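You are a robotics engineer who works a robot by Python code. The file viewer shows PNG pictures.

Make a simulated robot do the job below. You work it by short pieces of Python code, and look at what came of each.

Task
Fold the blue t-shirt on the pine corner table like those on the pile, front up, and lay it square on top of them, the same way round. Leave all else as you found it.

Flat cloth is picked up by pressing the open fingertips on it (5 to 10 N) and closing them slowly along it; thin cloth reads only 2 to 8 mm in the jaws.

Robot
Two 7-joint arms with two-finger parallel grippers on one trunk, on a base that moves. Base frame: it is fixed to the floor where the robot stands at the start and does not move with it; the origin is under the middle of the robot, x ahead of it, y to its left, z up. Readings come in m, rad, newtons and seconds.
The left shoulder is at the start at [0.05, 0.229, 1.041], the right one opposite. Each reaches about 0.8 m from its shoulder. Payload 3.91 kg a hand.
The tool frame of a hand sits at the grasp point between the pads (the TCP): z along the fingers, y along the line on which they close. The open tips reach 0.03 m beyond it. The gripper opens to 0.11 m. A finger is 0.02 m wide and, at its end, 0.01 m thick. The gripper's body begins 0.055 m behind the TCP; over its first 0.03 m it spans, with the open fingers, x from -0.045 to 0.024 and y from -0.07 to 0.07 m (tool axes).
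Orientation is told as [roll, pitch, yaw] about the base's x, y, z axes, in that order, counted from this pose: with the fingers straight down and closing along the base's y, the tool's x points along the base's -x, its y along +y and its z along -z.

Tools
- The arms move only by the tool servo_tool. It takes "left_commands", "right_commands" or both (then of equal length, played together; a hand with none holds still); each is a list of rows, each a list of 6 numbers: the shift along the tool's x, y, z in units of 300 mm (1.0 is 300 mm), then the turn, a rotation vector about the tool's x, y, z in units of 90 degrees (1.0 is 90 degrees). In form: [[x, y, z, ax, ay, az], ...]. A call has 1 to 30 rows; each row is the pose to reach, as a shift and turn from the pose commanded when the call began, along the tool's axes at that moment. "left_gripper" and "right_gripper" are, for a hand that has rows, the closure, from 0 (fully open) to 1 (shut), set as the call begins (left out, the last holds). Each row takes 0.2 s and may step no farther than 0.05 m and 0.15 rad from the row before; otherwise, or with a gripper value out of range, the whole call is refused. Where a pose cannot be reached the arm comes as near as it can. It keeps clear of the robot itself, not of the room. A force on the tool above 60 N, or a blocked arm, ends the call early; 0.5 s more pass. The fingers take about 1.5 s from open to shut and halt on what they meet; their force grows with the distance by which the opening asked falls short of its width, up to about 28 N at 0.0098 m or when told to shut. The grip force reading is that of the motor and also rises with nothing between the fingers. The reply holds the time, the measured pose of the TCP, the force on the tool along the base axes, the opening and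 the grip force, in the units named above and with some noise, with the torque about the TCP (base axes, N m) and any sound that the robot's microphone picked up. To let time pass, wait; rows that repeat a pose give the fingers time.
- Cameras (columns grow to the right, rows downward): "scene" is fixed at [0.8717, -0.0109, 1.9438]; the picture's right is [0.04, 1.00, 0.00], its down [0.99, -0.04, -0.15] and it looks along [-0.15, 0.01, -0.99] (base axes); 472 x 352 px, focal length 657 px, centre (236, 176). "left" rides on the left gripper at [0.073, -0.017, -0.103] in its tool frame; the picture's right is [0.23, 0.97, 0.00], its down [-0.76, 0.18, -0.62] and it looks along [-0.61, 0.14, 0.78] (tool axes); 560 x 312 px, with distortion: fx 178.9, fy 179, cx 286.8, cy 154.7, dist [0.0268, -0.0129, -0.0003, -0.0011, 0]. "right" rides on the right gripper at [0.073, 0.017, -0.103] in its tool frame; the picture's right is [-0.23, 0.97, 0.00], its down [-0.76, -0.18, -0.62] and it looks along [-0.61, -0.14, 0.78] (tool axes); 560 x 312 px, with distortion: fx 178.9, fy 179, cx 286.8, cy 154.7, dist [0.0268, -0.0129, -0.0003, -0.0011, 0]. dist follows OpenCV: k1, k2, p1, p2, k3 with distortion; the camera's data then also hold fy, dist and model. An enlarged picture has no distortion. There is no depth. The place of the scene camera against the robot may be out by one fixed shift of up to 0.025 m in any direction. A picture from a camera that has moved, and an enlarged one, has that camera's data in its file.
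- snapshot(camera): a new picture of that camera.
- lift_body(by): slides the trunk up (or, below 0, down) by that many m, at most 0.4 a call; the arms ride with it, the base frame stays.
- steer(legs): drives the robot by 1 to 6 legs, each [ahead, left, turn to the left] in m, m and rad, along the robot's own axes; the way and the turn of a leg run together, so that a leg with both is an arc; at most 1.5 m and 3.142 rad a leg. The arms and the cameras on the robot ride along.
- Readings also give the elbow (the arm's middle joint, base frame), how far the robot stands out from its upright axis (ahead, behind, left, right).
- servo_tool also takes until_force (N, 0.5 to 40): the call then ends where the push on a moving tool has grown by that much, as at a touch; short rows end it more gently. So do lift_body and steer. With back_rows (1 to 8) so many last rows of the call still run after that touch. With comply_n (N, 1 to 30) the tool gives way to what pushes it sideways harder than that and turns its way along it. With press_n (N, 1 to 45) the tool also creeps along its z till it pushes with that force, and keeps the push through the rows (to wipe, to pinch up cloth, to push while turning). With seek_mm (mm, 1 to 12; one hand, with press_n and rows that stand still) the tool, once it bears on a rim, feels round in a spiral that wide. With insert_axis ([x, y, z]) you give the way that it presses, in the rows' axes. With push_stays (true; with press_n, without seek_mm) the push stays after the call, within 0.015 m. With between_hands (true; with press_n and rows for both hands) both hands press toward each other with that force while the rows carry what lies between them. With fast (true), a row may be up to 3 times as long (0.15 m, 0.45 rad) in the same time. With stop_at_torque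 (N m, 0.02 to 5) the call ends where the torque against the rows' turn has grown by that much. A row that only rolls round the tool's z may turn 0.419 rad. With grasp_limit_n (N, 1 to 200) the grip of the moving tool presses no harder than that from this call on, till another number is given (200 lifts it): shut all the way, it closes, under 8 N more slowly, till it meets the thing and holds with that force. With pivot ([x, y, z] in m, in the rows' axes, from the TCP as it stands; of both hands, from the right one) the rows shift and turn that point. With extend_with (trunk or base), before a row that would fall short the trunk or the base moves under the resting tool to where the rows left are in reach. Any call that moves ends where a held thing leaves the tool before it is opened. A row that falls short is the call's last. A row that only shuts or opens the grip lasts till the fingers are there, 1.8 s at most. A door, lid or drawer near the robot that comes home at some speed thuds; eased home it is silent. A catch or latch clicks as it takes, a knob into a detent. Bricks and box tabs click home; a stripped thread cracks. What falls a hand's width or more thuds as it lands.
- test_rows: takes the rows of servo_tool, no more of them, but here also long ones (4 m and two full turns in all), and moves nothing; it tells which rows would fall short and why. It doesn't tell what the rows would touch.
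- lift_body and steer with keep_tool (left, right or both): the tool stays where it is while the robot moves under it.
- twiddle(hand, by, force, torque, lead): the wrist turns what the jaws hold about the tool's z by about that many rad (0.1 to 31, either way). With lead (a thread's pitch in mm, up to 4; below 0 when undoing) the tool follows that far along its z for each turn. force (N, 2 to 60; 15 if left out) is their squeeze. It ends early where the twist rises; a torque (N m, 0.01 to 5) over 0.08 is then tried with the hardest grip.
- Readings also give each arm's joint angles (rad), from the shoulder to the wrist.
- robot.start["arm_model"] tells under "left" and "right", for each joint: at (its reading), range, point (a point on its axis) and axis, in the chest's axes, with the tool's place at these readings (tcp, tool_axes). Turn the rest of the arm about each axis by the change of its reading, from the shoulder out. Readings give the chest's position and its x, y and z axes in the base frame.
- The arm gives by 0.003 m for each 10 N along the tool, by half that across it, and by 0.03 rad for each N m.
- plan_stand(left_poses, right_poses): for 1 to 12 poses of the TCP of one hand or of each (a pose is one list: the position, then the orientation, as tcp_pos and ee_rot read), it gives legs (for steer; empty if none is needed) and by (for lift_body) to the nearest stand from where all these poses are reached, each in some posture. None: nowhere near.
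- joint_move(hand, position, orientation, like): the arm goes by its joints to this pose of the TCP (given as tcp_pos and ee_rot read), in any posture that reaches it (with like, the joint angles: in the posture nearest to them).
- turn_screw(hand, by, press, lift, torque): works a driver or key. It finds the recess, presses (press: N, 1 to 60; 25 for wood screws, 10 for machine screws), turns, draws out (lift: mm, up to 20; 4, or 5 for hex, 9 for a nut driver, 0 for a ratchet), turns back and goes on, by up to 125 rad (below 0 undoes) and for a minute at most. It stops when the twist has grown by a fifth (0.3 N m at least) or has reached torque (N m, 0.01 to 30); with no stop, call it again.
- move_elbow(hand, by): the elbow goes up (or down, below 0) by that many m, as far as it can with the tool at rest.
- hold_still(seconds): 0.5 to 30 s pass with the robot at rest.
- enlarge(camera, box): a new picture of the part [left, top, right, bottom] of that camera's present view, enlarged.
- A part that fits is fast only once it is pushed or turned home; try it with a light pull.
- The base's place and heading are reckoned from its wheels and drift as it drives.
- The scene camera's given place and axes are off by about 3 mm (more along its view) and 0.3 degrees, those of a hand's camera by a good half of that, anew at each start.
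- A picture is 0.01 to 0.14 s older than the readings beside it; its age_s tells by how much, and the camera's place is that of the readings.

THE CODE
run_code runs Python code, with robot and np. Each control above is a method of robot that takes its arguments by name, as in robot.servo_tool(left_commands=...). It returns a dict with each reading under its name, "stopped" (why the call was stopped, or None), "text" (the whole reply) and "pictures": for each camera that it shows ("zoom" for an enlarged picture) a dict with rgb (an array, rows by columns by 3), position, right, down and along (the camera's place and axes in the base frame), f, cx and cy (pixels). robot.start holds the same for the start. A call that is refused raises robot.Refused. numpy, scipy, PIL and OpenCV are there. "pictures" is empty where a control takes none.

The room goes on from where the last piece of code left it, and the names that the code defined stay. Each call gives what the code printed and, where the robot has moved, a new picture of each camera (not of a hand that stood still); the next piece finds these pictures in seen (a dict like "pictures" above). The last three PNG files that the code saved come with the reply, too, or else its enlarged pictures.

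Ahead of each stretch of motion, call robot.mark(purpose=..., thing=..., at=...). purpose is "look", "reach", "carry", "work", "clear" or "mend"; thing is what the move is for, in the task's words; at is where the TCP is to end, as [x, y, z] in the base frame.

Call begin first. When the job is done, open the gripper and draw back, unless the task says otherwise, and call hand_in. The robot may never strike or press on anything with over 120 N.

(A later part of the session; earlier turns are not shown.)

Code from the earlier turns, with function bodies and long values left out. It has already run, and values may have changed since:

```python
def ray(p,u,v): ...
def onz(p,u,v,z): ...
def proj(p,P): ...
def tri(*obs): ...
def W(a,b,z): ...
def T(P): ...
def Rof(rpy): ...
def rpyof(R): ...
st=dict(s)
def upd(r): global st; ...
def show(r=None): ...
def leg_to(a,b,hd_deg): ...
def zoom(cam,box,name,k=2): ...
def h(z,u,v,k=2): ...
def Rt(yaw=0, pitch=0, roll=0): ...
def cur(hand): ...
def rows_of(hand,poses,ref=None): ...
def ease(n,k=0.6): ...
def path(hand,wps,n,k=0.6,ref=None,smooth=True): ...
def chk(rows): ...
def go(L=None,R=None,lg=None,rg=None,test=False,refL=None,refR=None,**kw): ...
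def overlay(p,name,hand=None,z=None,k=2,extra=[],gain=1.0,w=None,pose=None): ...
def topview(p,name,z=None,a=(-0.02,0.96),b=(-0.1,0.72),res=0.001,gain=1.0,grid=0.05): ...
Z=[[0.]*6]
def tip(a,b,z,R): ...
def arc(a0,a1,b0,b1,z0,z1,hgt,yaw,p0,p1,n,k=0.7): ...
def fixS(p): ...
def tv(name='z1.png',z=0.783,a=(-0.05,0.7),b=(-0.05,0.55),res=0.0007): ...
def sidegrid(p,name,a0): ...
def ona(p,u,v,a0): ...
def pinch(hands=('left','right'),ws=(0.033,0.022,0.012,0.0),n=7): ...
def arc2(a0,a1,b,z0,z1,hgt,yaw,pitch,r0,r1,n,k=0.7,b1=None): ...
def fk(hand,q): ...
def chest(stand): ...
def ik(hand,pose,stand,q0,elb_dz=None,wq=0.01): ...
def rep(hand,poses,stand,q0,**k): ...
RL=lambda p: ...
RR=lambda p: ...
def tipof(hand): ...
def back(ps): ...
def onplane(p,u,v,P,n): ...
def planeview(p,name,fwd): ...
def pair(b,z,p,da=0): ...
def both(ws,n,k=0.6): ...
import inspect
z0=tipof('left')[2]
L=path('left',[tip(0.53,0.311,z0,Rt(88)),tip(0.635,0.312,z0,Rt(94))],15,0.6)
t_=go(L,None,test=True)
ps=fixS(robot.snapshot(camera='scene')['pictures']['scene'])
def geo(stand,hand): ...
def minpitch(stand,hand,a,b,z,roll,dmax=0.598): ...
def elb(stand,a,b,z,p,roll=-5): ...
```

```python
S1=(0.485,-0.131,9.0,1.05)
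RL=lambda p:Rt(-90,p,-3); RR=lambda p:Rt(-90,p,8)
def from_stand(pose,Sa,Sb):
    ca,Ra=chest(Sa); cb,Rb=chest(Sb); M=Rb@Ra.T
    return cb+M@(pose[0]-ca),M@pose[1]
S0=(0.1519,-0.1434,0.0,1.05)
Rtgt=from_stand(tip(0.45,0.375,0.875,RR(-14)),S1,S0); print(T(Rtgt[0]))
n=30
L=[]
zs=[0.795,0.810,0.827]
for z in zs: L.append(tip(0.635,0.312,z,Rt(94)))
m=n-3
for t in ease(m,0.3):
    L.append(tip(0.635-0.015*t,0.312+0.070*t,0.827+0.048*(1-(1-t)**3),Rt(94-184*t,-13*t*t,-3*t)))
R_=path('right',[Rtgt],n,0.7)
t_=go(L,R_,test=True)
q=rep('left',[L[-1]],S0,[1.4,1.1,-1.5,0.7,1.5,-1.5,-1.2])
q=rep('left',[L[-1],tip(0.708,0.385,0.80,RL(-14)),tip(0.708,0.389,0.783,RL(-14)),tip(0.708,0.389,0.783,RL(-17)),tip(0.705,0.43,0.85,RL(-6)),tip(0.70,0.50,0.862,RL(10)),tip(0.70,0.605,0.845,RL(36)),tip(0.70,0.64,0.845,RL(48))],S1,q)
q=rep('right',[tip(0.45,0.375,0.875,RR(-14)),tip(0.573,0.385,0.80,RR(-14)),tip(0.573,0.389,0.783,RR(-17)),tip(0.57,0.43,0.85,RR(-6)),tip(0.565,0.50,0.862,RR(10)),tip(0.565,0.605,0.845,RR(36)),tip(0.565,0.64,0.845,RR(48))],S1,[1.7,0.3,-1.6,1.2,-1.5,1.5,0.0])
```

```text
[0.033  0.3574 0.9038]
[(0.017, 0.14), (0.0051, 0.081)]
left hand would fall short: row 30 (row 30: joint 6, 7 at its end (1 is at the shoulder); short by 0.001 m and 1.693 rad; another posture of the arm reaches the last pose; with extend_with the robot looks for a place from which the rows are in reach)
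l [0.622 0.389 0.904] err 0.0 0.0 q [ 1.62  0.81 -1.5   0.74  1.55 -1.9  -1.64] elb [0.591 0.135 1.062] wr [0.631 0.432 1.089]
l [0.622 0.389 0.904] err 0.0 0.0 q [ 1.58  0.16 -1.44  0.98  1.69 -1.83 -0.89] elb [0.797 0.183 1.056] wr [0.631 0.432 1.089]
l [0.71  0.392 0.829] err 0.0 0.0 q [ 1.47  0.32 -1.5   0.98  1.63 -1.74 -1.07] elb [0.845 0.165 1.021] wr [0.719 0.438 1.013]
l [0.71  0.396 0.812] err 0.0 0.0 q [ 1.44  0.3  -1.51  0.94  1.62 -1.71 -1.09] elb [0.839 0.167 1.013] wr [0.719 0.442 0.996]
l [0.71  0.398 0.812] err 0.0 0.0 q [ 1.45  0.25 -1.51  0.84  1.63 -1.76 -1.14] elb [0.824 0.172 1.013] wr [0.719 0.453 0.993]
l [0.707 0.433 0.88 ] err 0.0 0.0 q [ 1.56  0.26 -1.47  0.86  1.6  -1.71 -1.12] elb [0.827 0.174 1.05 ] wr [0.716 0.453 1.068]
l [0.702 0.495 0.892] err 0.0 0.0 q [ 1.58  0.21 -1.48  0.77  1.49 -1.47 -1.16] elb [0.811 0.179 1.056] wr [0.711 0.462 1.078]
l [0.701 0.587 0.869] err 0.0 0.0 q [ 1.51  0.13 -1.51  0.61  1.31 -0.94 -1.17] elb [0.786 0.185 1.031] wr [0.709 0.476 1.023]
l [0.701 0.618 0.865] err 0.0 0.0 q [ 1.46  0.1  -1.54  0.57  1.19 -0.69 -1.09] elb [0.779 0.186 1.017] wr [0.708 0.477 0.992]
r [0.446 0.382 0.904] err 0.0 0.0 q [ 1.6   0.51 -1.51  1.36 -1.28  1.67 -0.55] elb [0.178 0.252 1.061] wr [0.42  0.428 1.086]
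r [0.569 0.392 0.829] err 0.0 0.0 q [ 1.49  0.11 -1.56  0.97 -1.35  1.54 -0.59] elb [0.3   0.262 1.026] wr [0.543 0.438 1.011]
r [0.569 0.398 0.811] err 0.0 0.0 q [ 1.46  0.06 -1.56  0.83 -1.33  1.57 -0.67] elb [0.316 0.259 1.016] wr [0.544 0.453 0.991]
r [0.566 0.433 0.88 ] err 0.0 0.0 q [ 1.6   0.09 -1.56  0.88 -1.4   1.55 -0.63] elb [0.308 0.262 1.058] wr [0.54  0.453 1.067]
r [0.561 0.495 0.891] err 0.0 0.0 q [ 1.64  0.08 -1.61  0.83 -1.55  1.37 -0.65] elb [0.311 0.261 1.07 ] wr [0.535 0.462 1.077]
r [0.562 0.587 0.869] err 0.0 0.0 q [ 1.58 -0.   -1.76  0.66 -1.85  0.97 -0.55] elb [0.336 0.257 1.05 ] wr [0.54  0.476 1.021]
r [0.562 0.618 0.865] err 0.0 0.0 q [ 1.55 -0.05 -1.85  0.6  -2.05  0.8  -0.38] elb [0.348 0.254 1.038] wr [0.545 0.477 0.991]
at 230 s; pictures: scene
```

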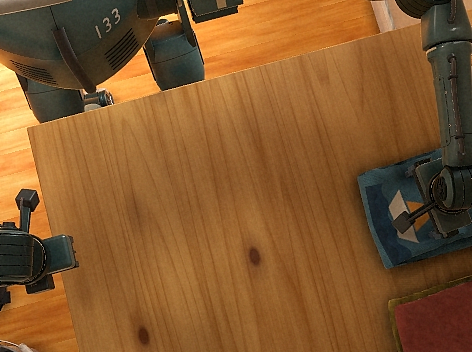

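```python
L=[]
for z in [0.795,0.810,0.827]: L.append(tip(0.635,0.312,z,Rt(94)))
m=25
for t in ease(m,0.3):
    L.append(tip(0.635-0.015*t,0.312+0.083*t,0.827+0.042*(1-(1-t)**3),Rt(94-174*t,-8*t*t,-3*t)))
R_=path('right',[Rtgt],len(L),0.7)
t_=go(L,R_,test=True)
if 'every row' in t_['text']:
    robot.mark(purpose='reach',thing='blue t-shirt (far edge, both hands)',at=[float(x) for x in tip(0.708,0.389,0.783,RL(-14))[0]])
    r=go(L,R_,rg=0.05); show(); print(tipof('left'),tipof('right'))
    pl=robot.snapshot(camera='left')['pictures']['left']
    topview(pl,'z2.png',z=0.795,a=(0.45,0.85),b=(0.15,0.7),res=0.0007,gain=1.3)
    tv('z1.png',z=0.79,a=(0.35,0.82),b=(0.1,0.58),res=0.0005)
    Z1=zoom('left',[60,0,500,200],'z3.png')
```

```text
[(0.017, 0.142), (0.0054, 0.087)]
every row is in reach
t=236.5 stopped=None
left: T=[0.6222 0.3997 0.8957] rot=[-0.152, -0.023, -1.166] F=[-0.2, 0.3, -0.4] w=0.0999 g=0.0 q=[1.543, 0.84, -1.361, 0.808, 1.471, -1.84, -1.428] elb=[0.5997 0.1304 1.05  ]
right: T=[0.0331 0.3574 0.9038] rot=[-0.243, 0.141, -1.497] F=[-0.2, -1.1, -0.2] w=0.0503 g=0.1 q=[1.792, 0.503, -1.812, 1.374, -1.073, 1.503, -0.616] elb=[-0.2085  0.1834  1.1089]
base [ 0.1519 -0.1434] hd=0.0 chest z=1.0518 out=[0.62, 0.3, 0.57, 0.43]
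[0.6207 0.3954 0.8661] [0.0382 0.3509 0.875 ]
at 236 s; pictures: scene, right, left, z2.png, z1.png, z3.png
```

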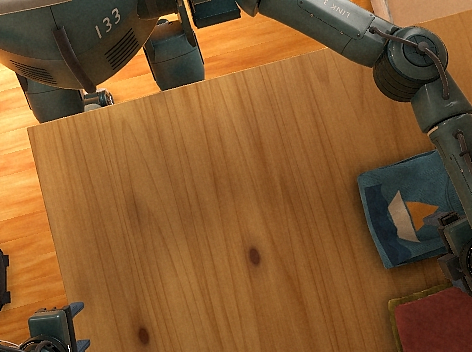

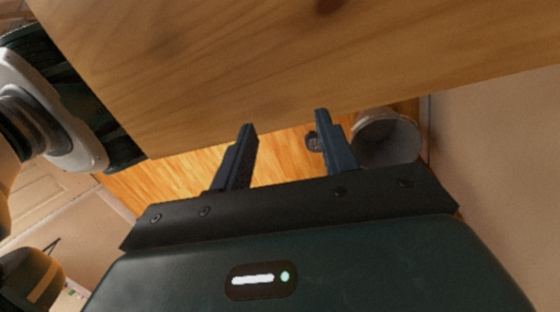

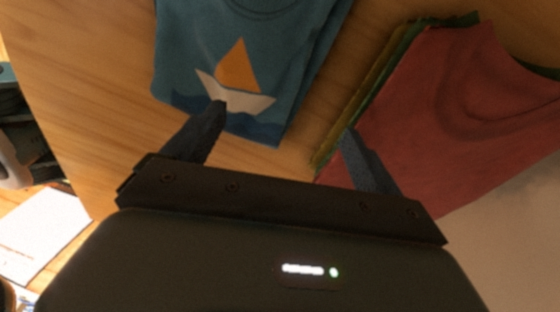

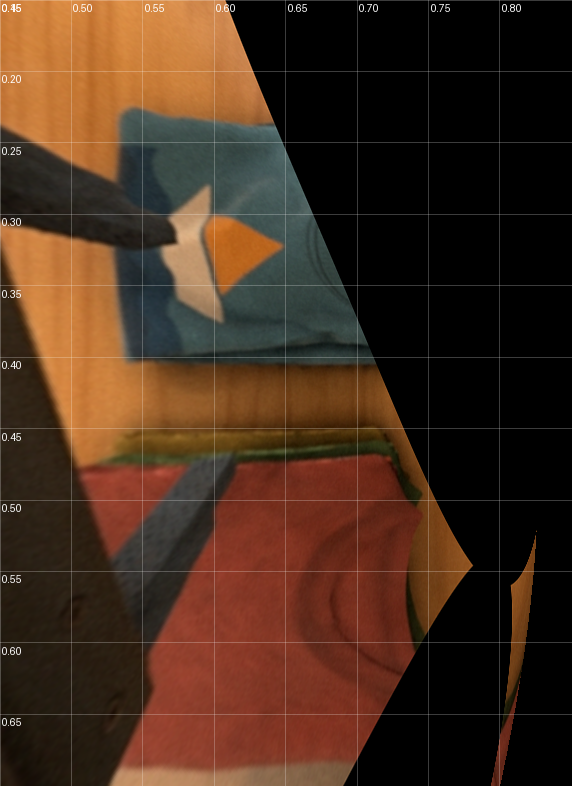

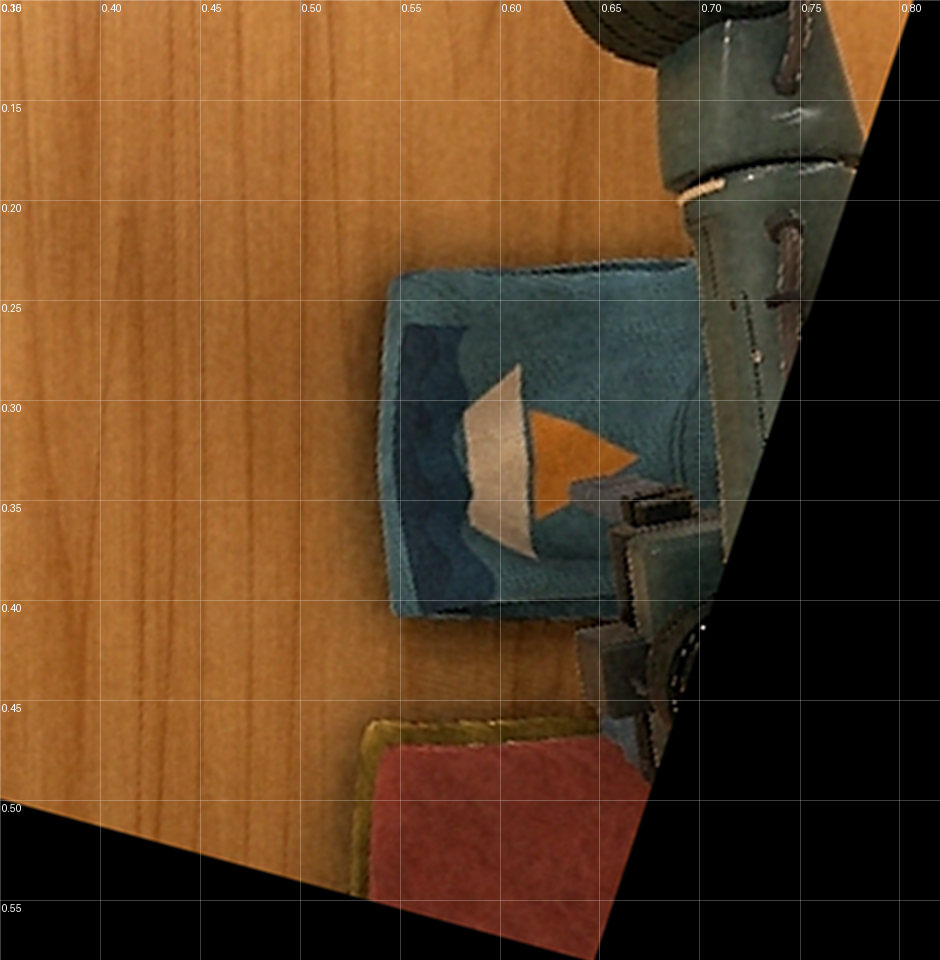

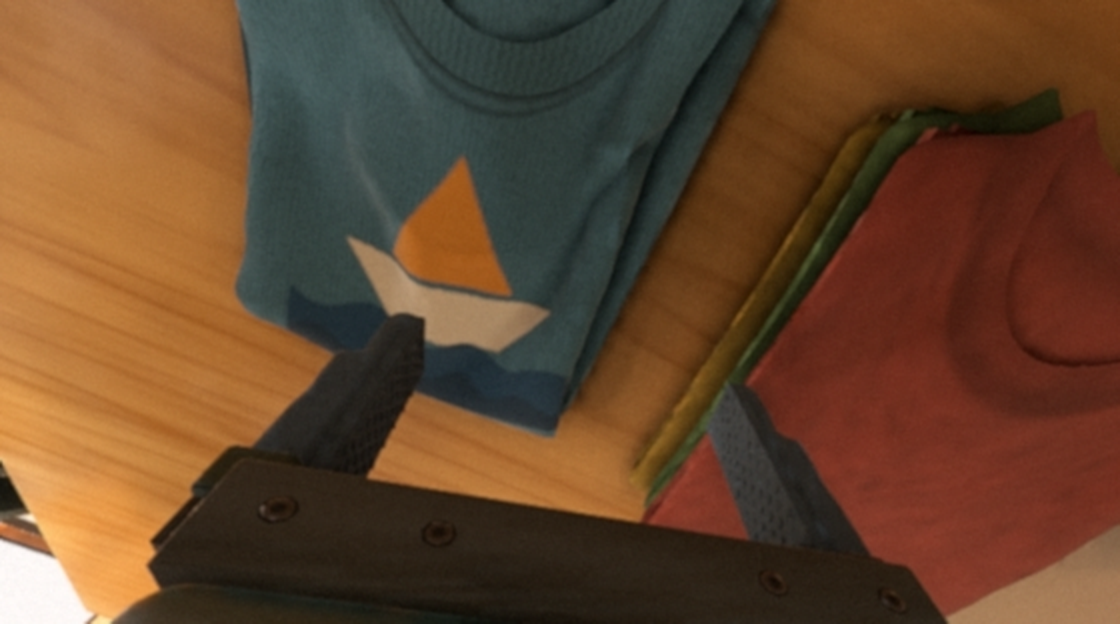

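```python
leg=leg_to(0.485,-0.133,9.0); print(leg)
r=upd(robot.steer(legs=[leg],keep_tool='left')); show(); print(tipof('left'),tipof('right'))
pl=robot.snapshot(camera='left')['pictures']['left']; pr=robot.snapshot(camera='right')['pictures']['right']
topview(pl,'z2.png',z=0.785,a=(0.45,0.85),b=(0.15,0.7),res=0.0007,gain=1.3)
tv('z1.png',z=0.79,a=(0.35,0.82),b=(0.1,0.58),res=0.0005)
topview(pr,'z3.png',z=0.785,a=(0.25,0.65),b=(0.15,0.7),res=0.0007,gain=1.3)
```

```text
[0.03661706925838082, 0.33163182452821194, 0.1567177646907468]
t=245.5 stopped=stopped in leg 1: the robot was blocked (the scanner: something stands in the base's way); the commanded pose is now the measured one
left: T=[0.623  0.4005 0.8956] rot=[-0.148, -0.021, -1.16] F=[-0.3, 0.2, -0.1] w=0.0999 g=0.0 q=[1.506, 0.353, -1.333, 1.126, 1.546, -1.824, -0.74] elb=[0.7893 0.1754 1.0372]
right: T=[0.3747 0.3815 0.9036] rot=[-0.243, 0.142, -1.37] F=[-0.2, -1.0, -0.4] w=0.0503 g=0.0 q=[1.792, 0.503, -1.812, 1.374, -1.073, 1.503, -0.618] elb=[0.1131 0.2398 1.109 ]
base [ 0.4299 -0.1301] hd=7.0 chest z=1.0517 out=[0.63, 0.3, 0.39, 0.43]
[0.6216 0.3963 0.8659] [0.379  0.3744 0.8748]
at 246 s; pictures: scene, right, z2.png, z1.png, z3.png
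```

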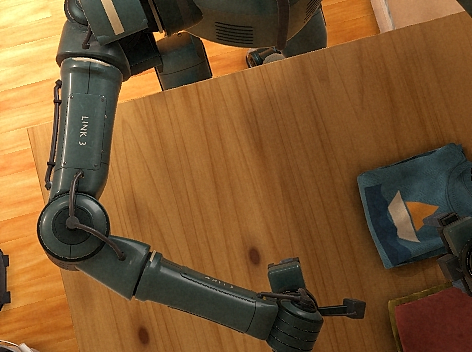

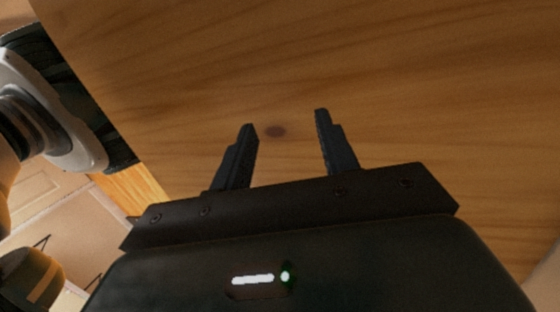

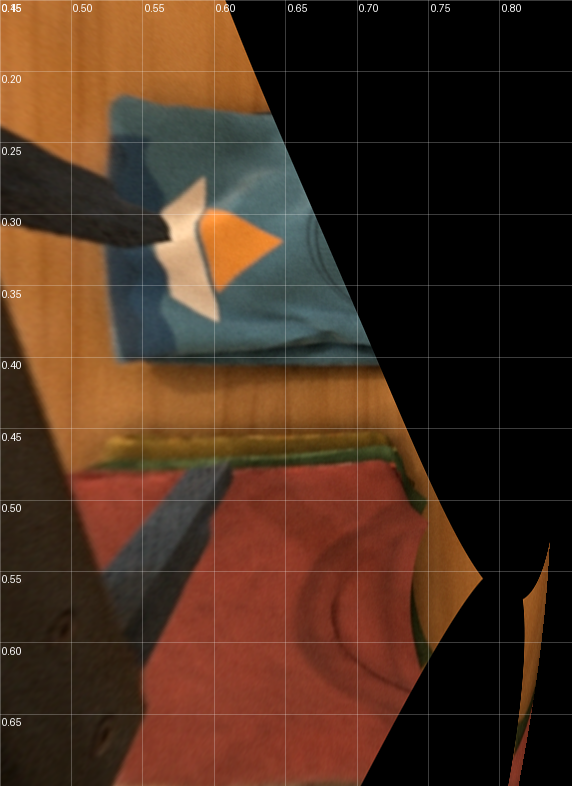

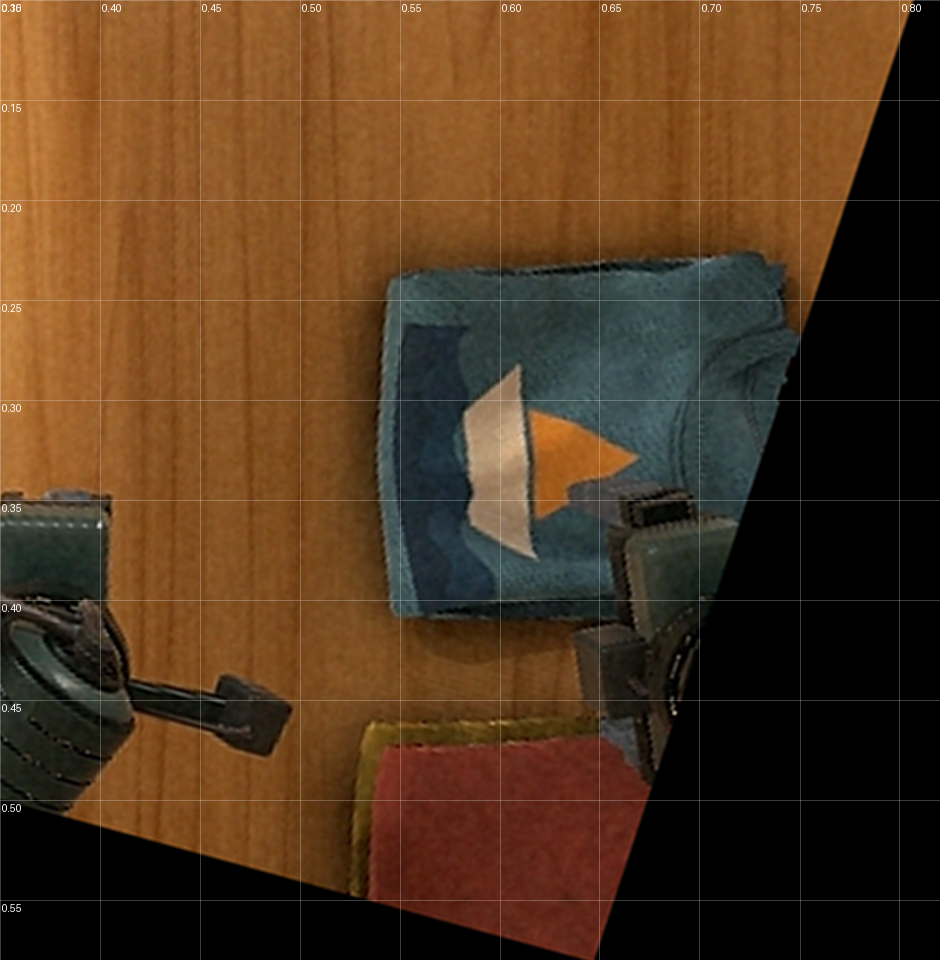

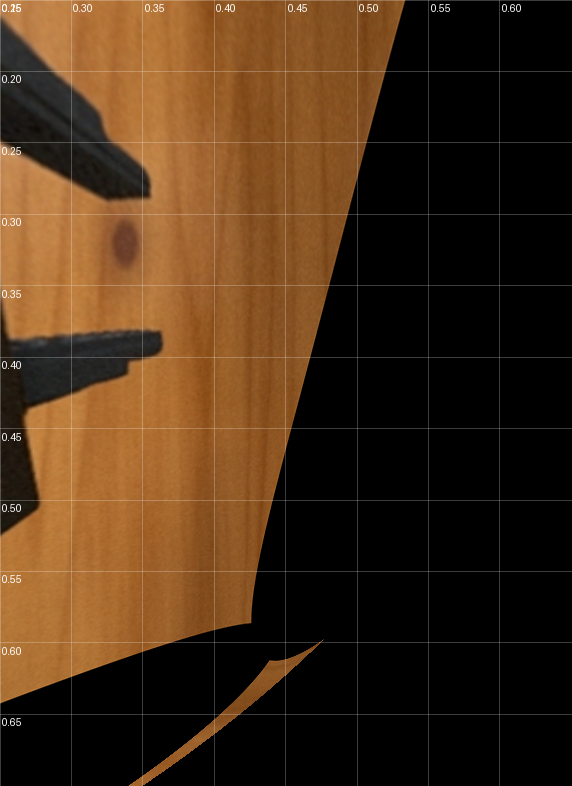

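```python
print(r['text'])
Zs=zoom('scene',[130,0,400,130],'z1.png')
Z2=zoom('right',[0,0,190,260],'z2.png')
Z1=zoom('left',[0,0,170,312],'z3.png')
```

```text
time: 245.5
left_tcp_pos: [0.8419, 0.3151, 0.8956]
left_ee_rot: [-0.148, -0.021, -1.16]
left_contact_force: [-0.3, 0.2, -0.1]
left_moment: [-0.03, -0.07, 0.0]
left_grip_width: 0.0999
left_grasp_force: 0.0
left_joint angles: [1.506, 0.353, -1.333, 1.126, 1.546, -1.824, -0.74]
left_elbow: [0.5849, 0.426, 1.0372]
right_tcp_pos: [0.8797, 0.0689, 0.9036]
right_ee_rot: [-0.243, 0.142, -1.37]
right_contact_force: [-0.2, -1.0, -0.4]
right_moment: [0.13, 0.0, -0.04]
right_grip_width: 0.0503
right_grasp_force: 0.0
right_joint angles: [1.792, 0.503, -1.812, 1.374, -1.073, 1.503, -0.618]
right_elbow: [0.8009, -0.218, 1.109]
trunk travel left (down, up): [-0.272, 0.231]
robot x, y, heading: [0.3689, 0.0067, 0.351]
stands out: [0.63, 0.3, 0.39, 0.43]
chest position: [0.3705, 0.0069, 1.0517]
chest axes: [[0.9371, 0.3489, 0.0], [-0.3489, 0.9371, 0.0], [0.0, 0.0, 1.0]]
stops so far: 1
stopped in leg 1: the robot was blocked (the scanner: something stands in the base's way); the commanded pose is now the measured one
at 246 s; pictures: z1.png, z2.png, z3.png
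```

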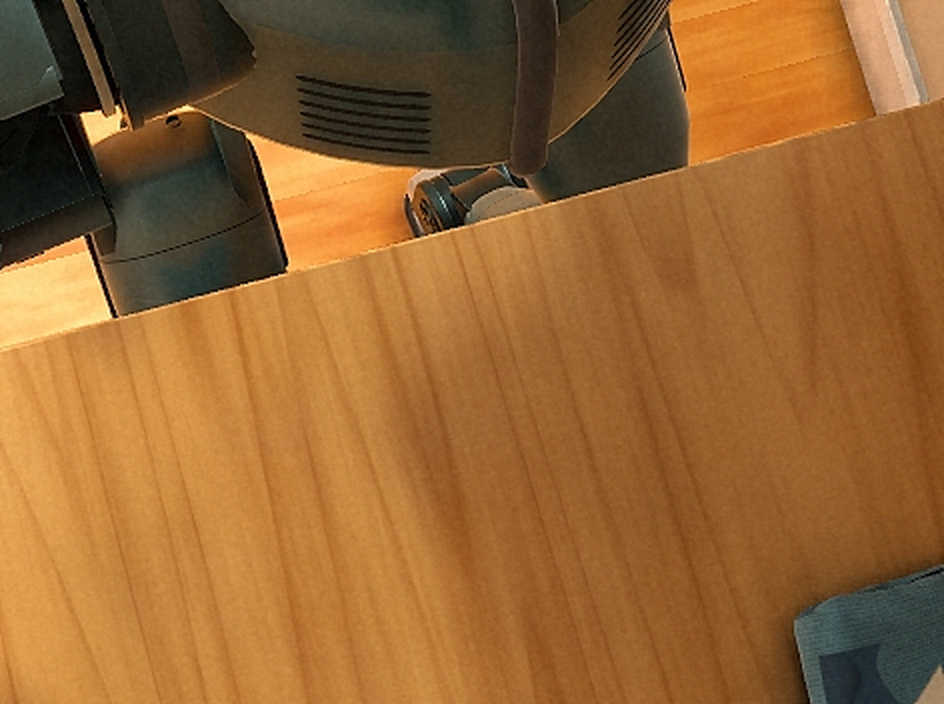

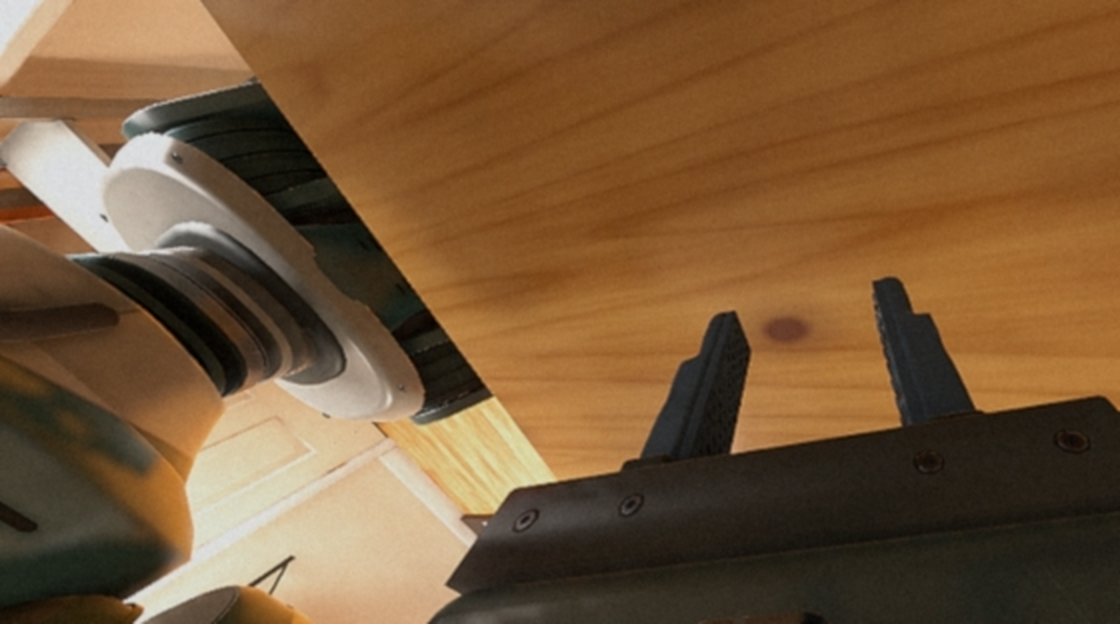

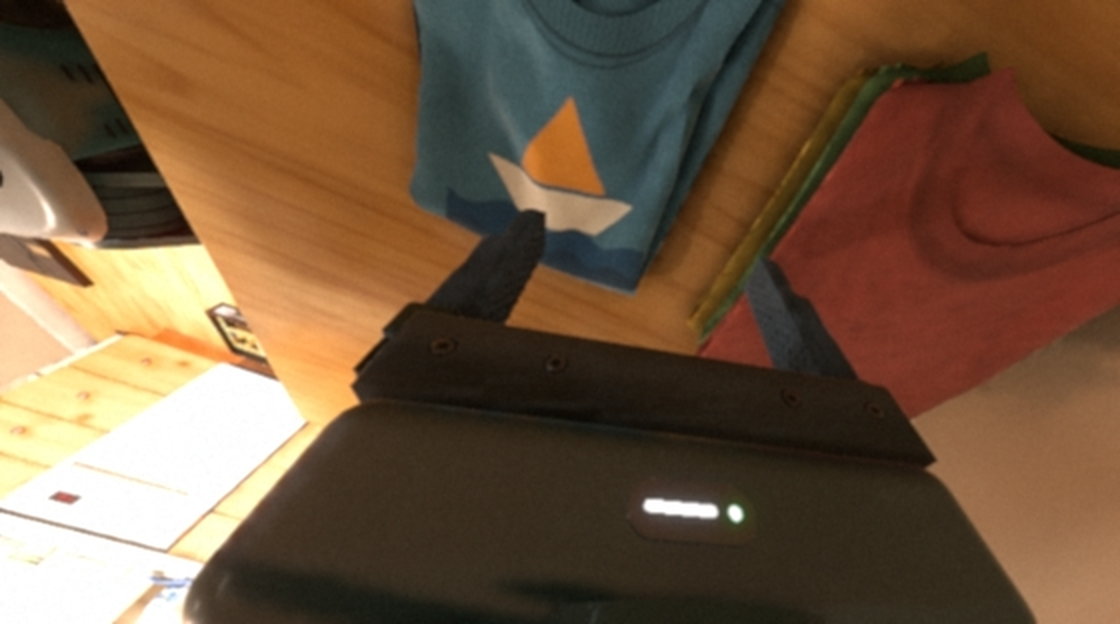

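```python
Za=zoom('left',[280,0,560,230],'z1.png')
im=topview(pl,'z2.png',z=0.826,a=(0.48,0.82),b=(0.40,0.70),res=0.0004,gain=1.6,grid=0.025)
Zs=zoom('scene',[350,220,472,352],'z3.png'); Zs=fixS(Zs)
```

```text
at 246 s; pictures: z1.png, z2.png, z3.png
```

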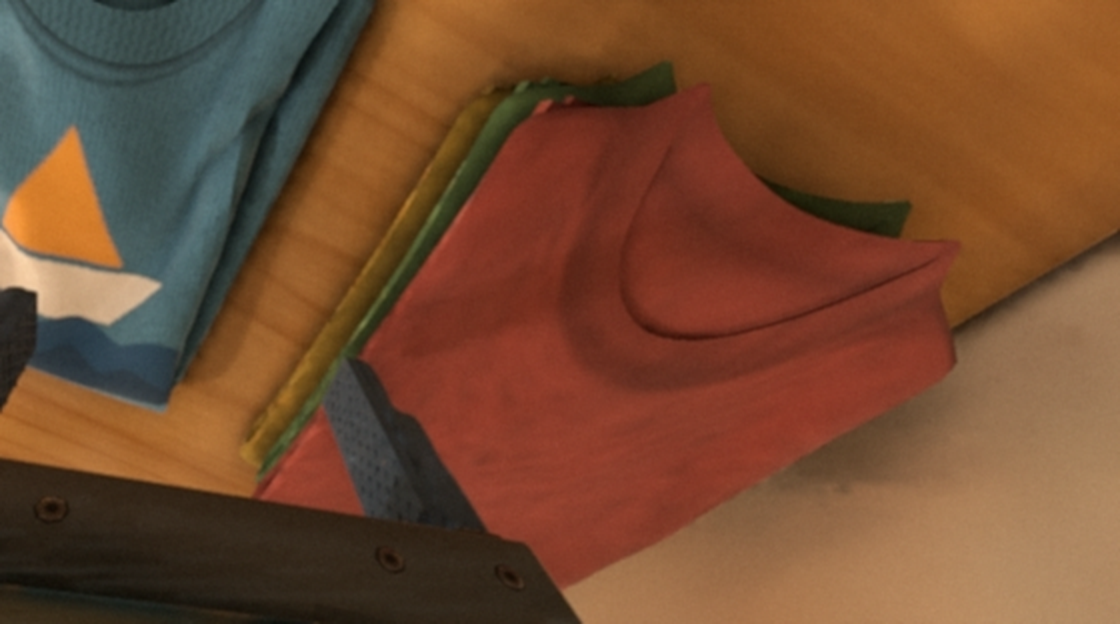

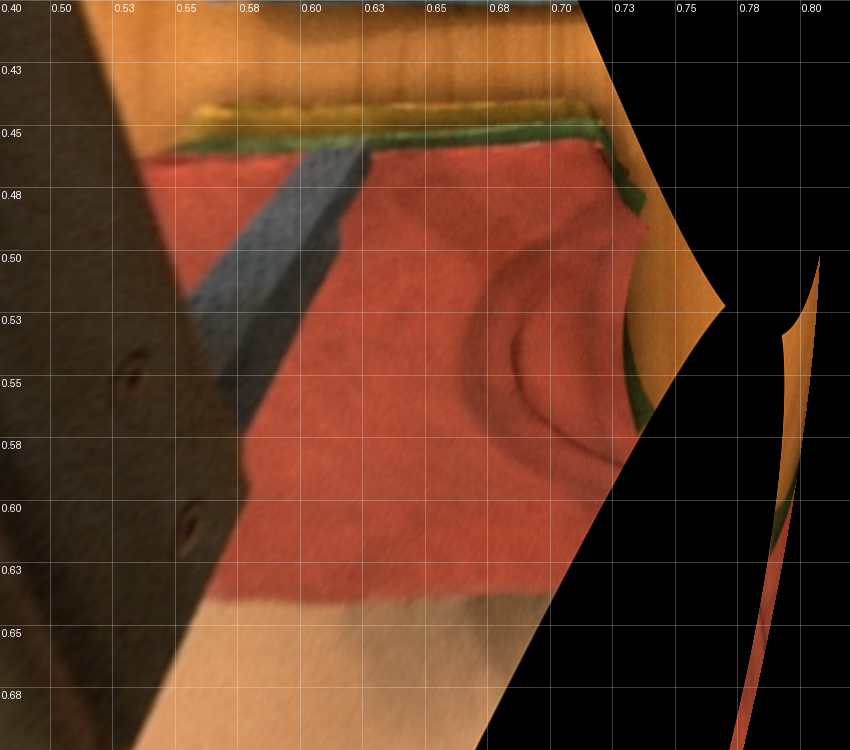

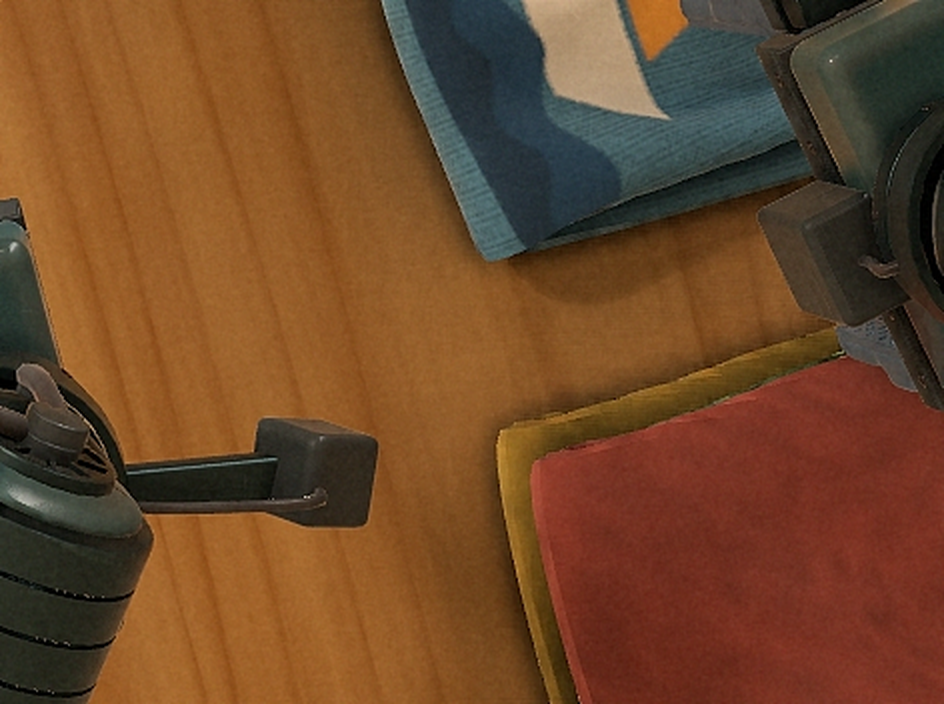

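```python
for nm,l,s_ in [('blue corner',(163,407),(490,260)),('yellow corner',(243,452),(500,430)),('white far',(160,285),(668,119))]:
    X,e=tri(h(Za,*l),h(Zs,*s_)); print(nm,T(X).round(3),e)
for nm,uv in [('red near collar tip',(708,85)),('red far collar tip',(960,243)),('red near shoulder',(542,103)),('red far shoulder',(955,365))]:
    print(nm,[T(onz(*h(Za,*uv),z)).round(3) for z in (0.82,0.826)])
print('red corner scene',T(onz(*h(Zs,533,460),0.824)).round(3),T(onz(*h(Zs,578,700),0.82)).round(3))
S1=(0.4299,-0.1301,7.0,1.05)
RL=lambda p,r=-3:Rt(-90,p,r); RR=lambda p,r=8:Rt(-90,p,r)
q=rep('left',[tip(0.70,0.385,0.80,RL(-13)),tip(0.70,0.387,0.783,RL(-13)),tip(0.70,0.387,0.783,RL(-17)),tip(0.70,0.43,0.85,RL(-6)),tip(0.697,0.50,0.862,RL(10,0)),tip(0.695,0.597,0.845,RL(33,3)),tip(0.695,0.635,0.845,RL(44,3))],S1,st['left_joint angles'])
q=rep('right',[tip(0.565,0.385,0.80,RR(-13)),tip(0.565,0.387,0.783,RR(-15)),tip(0.565,0.43,0.85,RR(-6,10)),tip(0.562,0.50,0.862,RR(10,12)),tip(0.56,0.597,0.845,RR(36,16)),tip(0.56,0.635,0.845,RR(48,26))],S1,st['right_joint angles'])
```

```text
blue corner [0.546 0.405 0.8  ] [0.0032, 0.0032]
yellow corner [0.534 0.459 0.793] [0.0025, 0.0025]
white far [0.613 0.378 0.811] [0.0017, 0.0017]
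red near collar tip [array([0.741, 0.496, 0.82 ]), array([0.739, 0.492, 0.826])]
red far collar tip [array([0.742, 0.596, 0.82 ]), array([0.741, 0.589, 0.826])]
red near shoulder [array([0.72, 0.46, 0.82]), array([0.719, 0.457, 0.826])]
red far shoulder [array([0.719, 0.643, 0.82 ]), array([0.718, 0.634, 0.826])]
red corner scene [0.536 0.47  0.824] [0.528 0.544 0.82 ]
l [0.702 0.392 0.829] err 0.0 0.0 q [ 1.41  0.48 -1.37  1.06  1.53 -1.79 -1.11] elb [0.822 0.155 1.007] wr [0.711 0.435 1.014]
l [0.702 0.394 0.812] err 0.0 0.0 q [ 1.38  0.47 -1.38  1.04  1.52 -1.76 -1.13] elb [0.819 0.156 1.   ] wr [0.711 0.437 0.997]
l [0.702 0.396 0.812] err 0.0 0.0 q [ 1.39  0.41 -1.39  0.92  1.53 -1.81 -1.19] elb [0.802 0.165 1.002] wr [0.711 0.451 0.993]
l [0.702 0.433 0.88 ] err 0.0 0.0 q [ 1.51  0.41 -1.35  0.92  1.5  -1.77 -1.18] elb [0.803 0.169 1.036] wr [0.711 0.453 1.068]
l [0.697 0.495 0.892] err 0.0 0.0 q [ 1.54  0.35 -1.37  0.85  1.36 -1.53 -1.2 ] elb [0.786 0.177 1.045] wr [0.697 0.462 1.079]
l [0.694 0.581 0.87 ] err 0.0 0.0 q [ 1.48  0.26 -1.41  0.7   1.17 -1.06 -1.21] elb [0.76  0.186 1.026] wr [0.685 0.477 1.029]
l [0.694 0.614 0.867] err 0.0 0.0 q [ 1.45  0.22 -1.42  0.62  1.09 -0.83 -1.19] elb [0.749 0.188 1.015] wr [0.687 0.482 1.003]
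r [0.561 0.392 0.829] err 0.0 0.0 q [ 1.59 -0.14 -1.82  0.69 -1.09  1.46 -0.69] elb [0.308 0.242 1.051] wr [0.535 0.434 1.012]
r [0.561 0.395 0.812] err 0.0 0.0 q [ 1.54 -0.19 -1.82  0.56 -1.09  1.49 -0.76] elb [0.322 0.236 1.036] wr [0.535 0.444 0.993]
r [0.56  0.433 0.879] err 0.0 0.0 q [ 1.67 -0.18 -1.8   0.55 -1.11  1.47 -0.76] elb [0.318 0.237 1.075] wr [0.527 0.453 1.065]
r [0.556 0.495 0.891] err 0.0 0.0 q [ 1.69 -0.18 -1.86  0.51 -1.22  1.26 -0.77] elb [0.318 0.237 1.081] wr [0.517 0.462 1.074]
r [0.553 0.579 0.868] err 0.0 0.0 q [ 1.62 -0.2  -2.03  0.47 -1.46  0.79 -0.58] elb [0.324 0.236 1.056] wr [0.511 0.468 1.016]
r [0.551 0.613 0.863] err 0.0 0.0 q [ 1.58 -0.18 -2.13  0.48 -1.65  0.5  -0.25] elb [0.316 0.239 1.041] wr [0.495 0.472 0.977]
at 246 s; pictures: none, as the robot has not moved
```

```python
Lw=[tip(0.68,0.388,0.858,Rt(-88,-11,-3)),tip(0.703,0.384,0.822,RL(-13))]
Rw=[tip(0.52,0.379,0.862,RR(-13)),tip(0.566,0.382,0.826,RR(-13))]
L=path('left',Lw,12,0.7); R_=path('right',Rw,12,0.7)
t_=go(L,R_,test=True)
if 'every row' in t_['text']:
    robot.mark(purpose='reach',thing='blue t-shirt (far edge, both hands)',at=[float(x) for x in tip(0.703,0.386,0.783,RL(-13))[0]])
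    r=go(L,R_,lg=0.052,rg=0.05); show(); print(tipof('left'),tipof('right'))
    pl=robot.snapshot(camera='left')['pictures']['left']; pr=robot.snapshot(camera='right')['pictures']['right']
    overlay(pl,'z2.png','left',0.783,gain=1.4); overlay(pr,'z3.png','right',0.785,gain=1.4)
    tv('z1.png',z=0.79,a=(0.35,0.82),b=(0.1,0.58),res=0.0005)
```

```text
[(0.0109, 0.031), (0.0223, 0.005)]
every row is in reach
t=248.4 stopped=None
left: T=[0.705  0.3908 0.8512] rot=[-0.223, -0.051, -1.342] F=[-0.5, 0.2, -0.1] w=0.0525 g=0.0 q=[1.424, 0.487, -1.337, 1.084, 1.524, -1.833, -1.107] elb=[0.826  0.1542 1.015 ]
right: T=[0.5624 0.3881 0.8553] rot=[-0.229, 0.139, -1.342] F=[0.3, -1.2, -0.1] w=0.0503 g=0.0 q=[1.63, -0.11, -1.78, 0.752, -1.105, 1.485, -0.639] elb=[0.3005 0.2463 1.0661]
base [ 0.4299 -0.1301] hd=7.0 chest z=1.0517 out=[0.65, 0.3, 0.43, 0.3]
[0.7035 0.3841 0.822 ] [0.5664 0.3813 0.8264]
at 248 s; pictures: scene, right, left, z2.png, z3.png, z1.png
```

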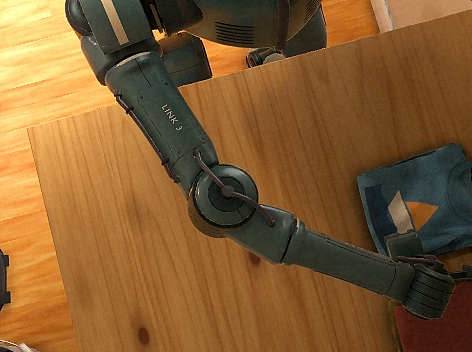

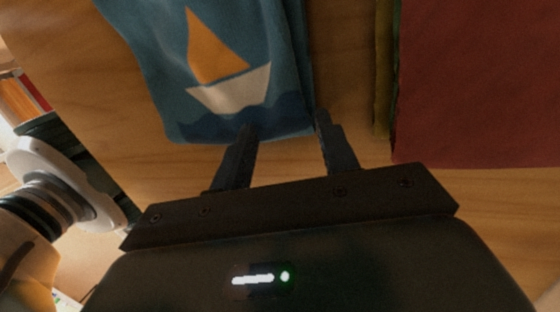

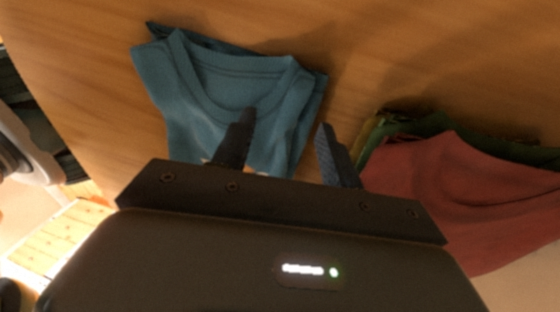

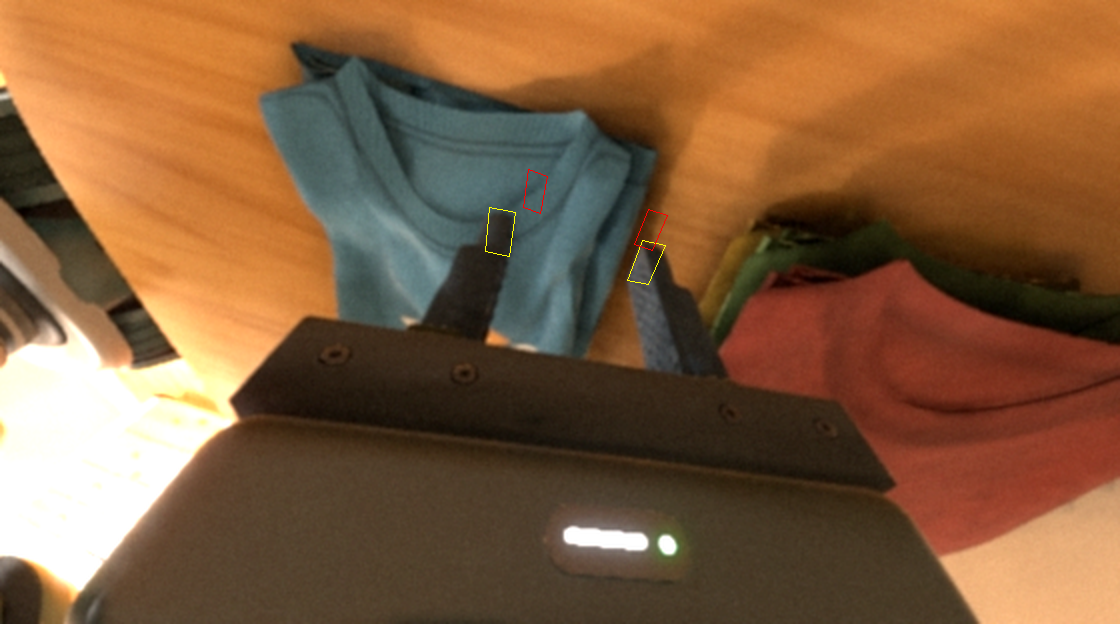

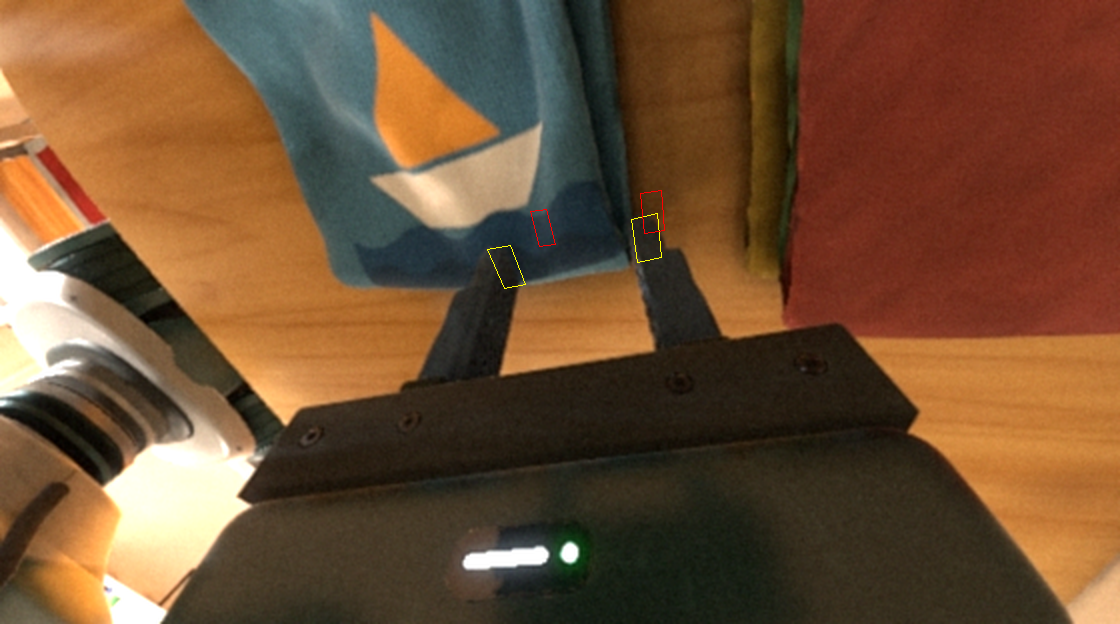

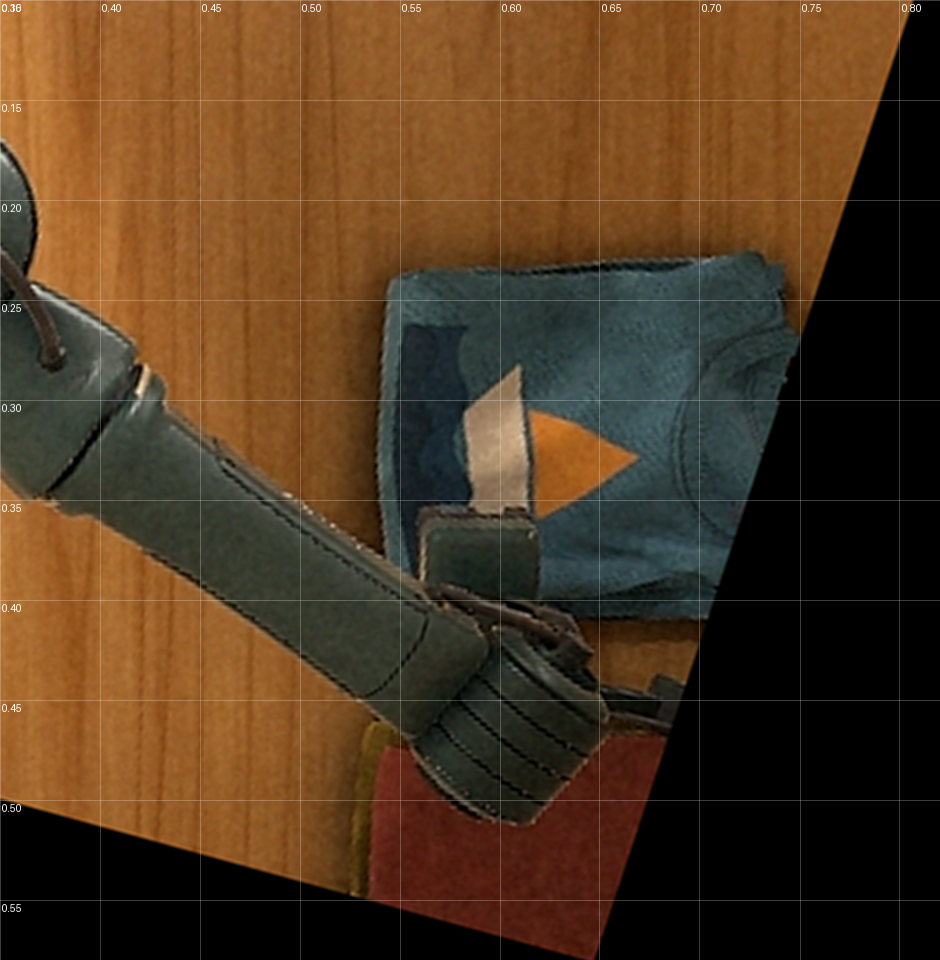

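```python
Lw=[tip(0.695,0.386,0.800,RL(-10)),tip(0.695,0.386,0.778,RL(-10))]
Rw=[tip(0.563,0.383,0.804,RR(-10,7)),tip(0.563,0.383,0.782,RR(-10,7))]
L=path('left',Lw,6,0.0); R_=path('right',Rw,6,0.0)
t_=go(L,R_,test=True)
if 'every row' in t_['text']:
    r=go(L,R_,until_force=3); show(); print(tipof('left'),tipof('right'))
    r=upd(robot.servo_tool(left_commands=Z*4,right_commands=Z*4,press_n=7)); show(); print(tipof('left'),tipof('right'),r['left_moment'],r['right_moment'])
    Z1=zoom('left',[170,10,400,190],'z1.png'); Z2=zoom('right',[160,10,400,190],'z2.png')
```

```text
[(0.0079, 0.016), (0.0074, 0.019)]
every row is in reach
t=250.8 stopped=stopped in row 6 (right hand): the force on the tool changed by as much as was asked; the commanded pose now lies on the row's line, as far along as the tool got
left: T=[0.6964 0.3903 0.8154] rot=[-0.178, -0.056, -1.344] F=[-0.4, 0.3, 0.2] w=0.0525 g=0.0 q=[1.37, 0.501, -1.365, 1.133, 1.499, -1.724, -1.082] elb=[0.829  0.1498 1.    ]
right: T=[0.5587 0.3885 0.8196] rot=[-0.175, 0.126, -1.341] F=[0.2, -0.9, 0.6] w=0.0503 g=0.1 q=[1.59, -0.087, -1.822, 0.822, -1.166, 1.391, -0.606] elb=[0.2938 0.249  1.0529]
base [ 0.4299 -0.1301] hd=7.0 chest z=1.052 out=[0.64, 0.3, 0.43, 0.3]
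[0.6947 0.385  0.7859] [0.5624 0.3833 0.7903]
t=251.8 stopped=None
left: T=[0.6962 0.3901 0.8132] rot=[-0.171, -0.054, -1.344] F=[-2.7, 0.6, 8.2] w=0.0522 g=0.1 q=[1.363, 0.501, -1.365, 1.134, 1.491, -1.714, -1.082] elb=[0.8294 0.1489 0.998 ]
right: T=[0.5588 0.3884 0.8188] rot=[-0.168, 0.124, -1.342] F=[1.3, -3.2, 7.0] w=0.0503 g=0.1 q=[1.588, -0.089, -1.824, 0.819, -1.169, 1.386, -0.602] elb=[0.2946 0.2491 1.0519]
base [ 0.4299 -0.1301] hd=7.0 chest z=1.0519 out=[0.64, 0.3, 0.43, 0.3]
[0.6946 0.385  0.7837] [0.5625 0.3833 0.7894] [0.07, -0.13, 0.03] [-0.01, -0.12, -0.06]
at 252 s; pictures: scene, right, left, z1.png, z2.png
```

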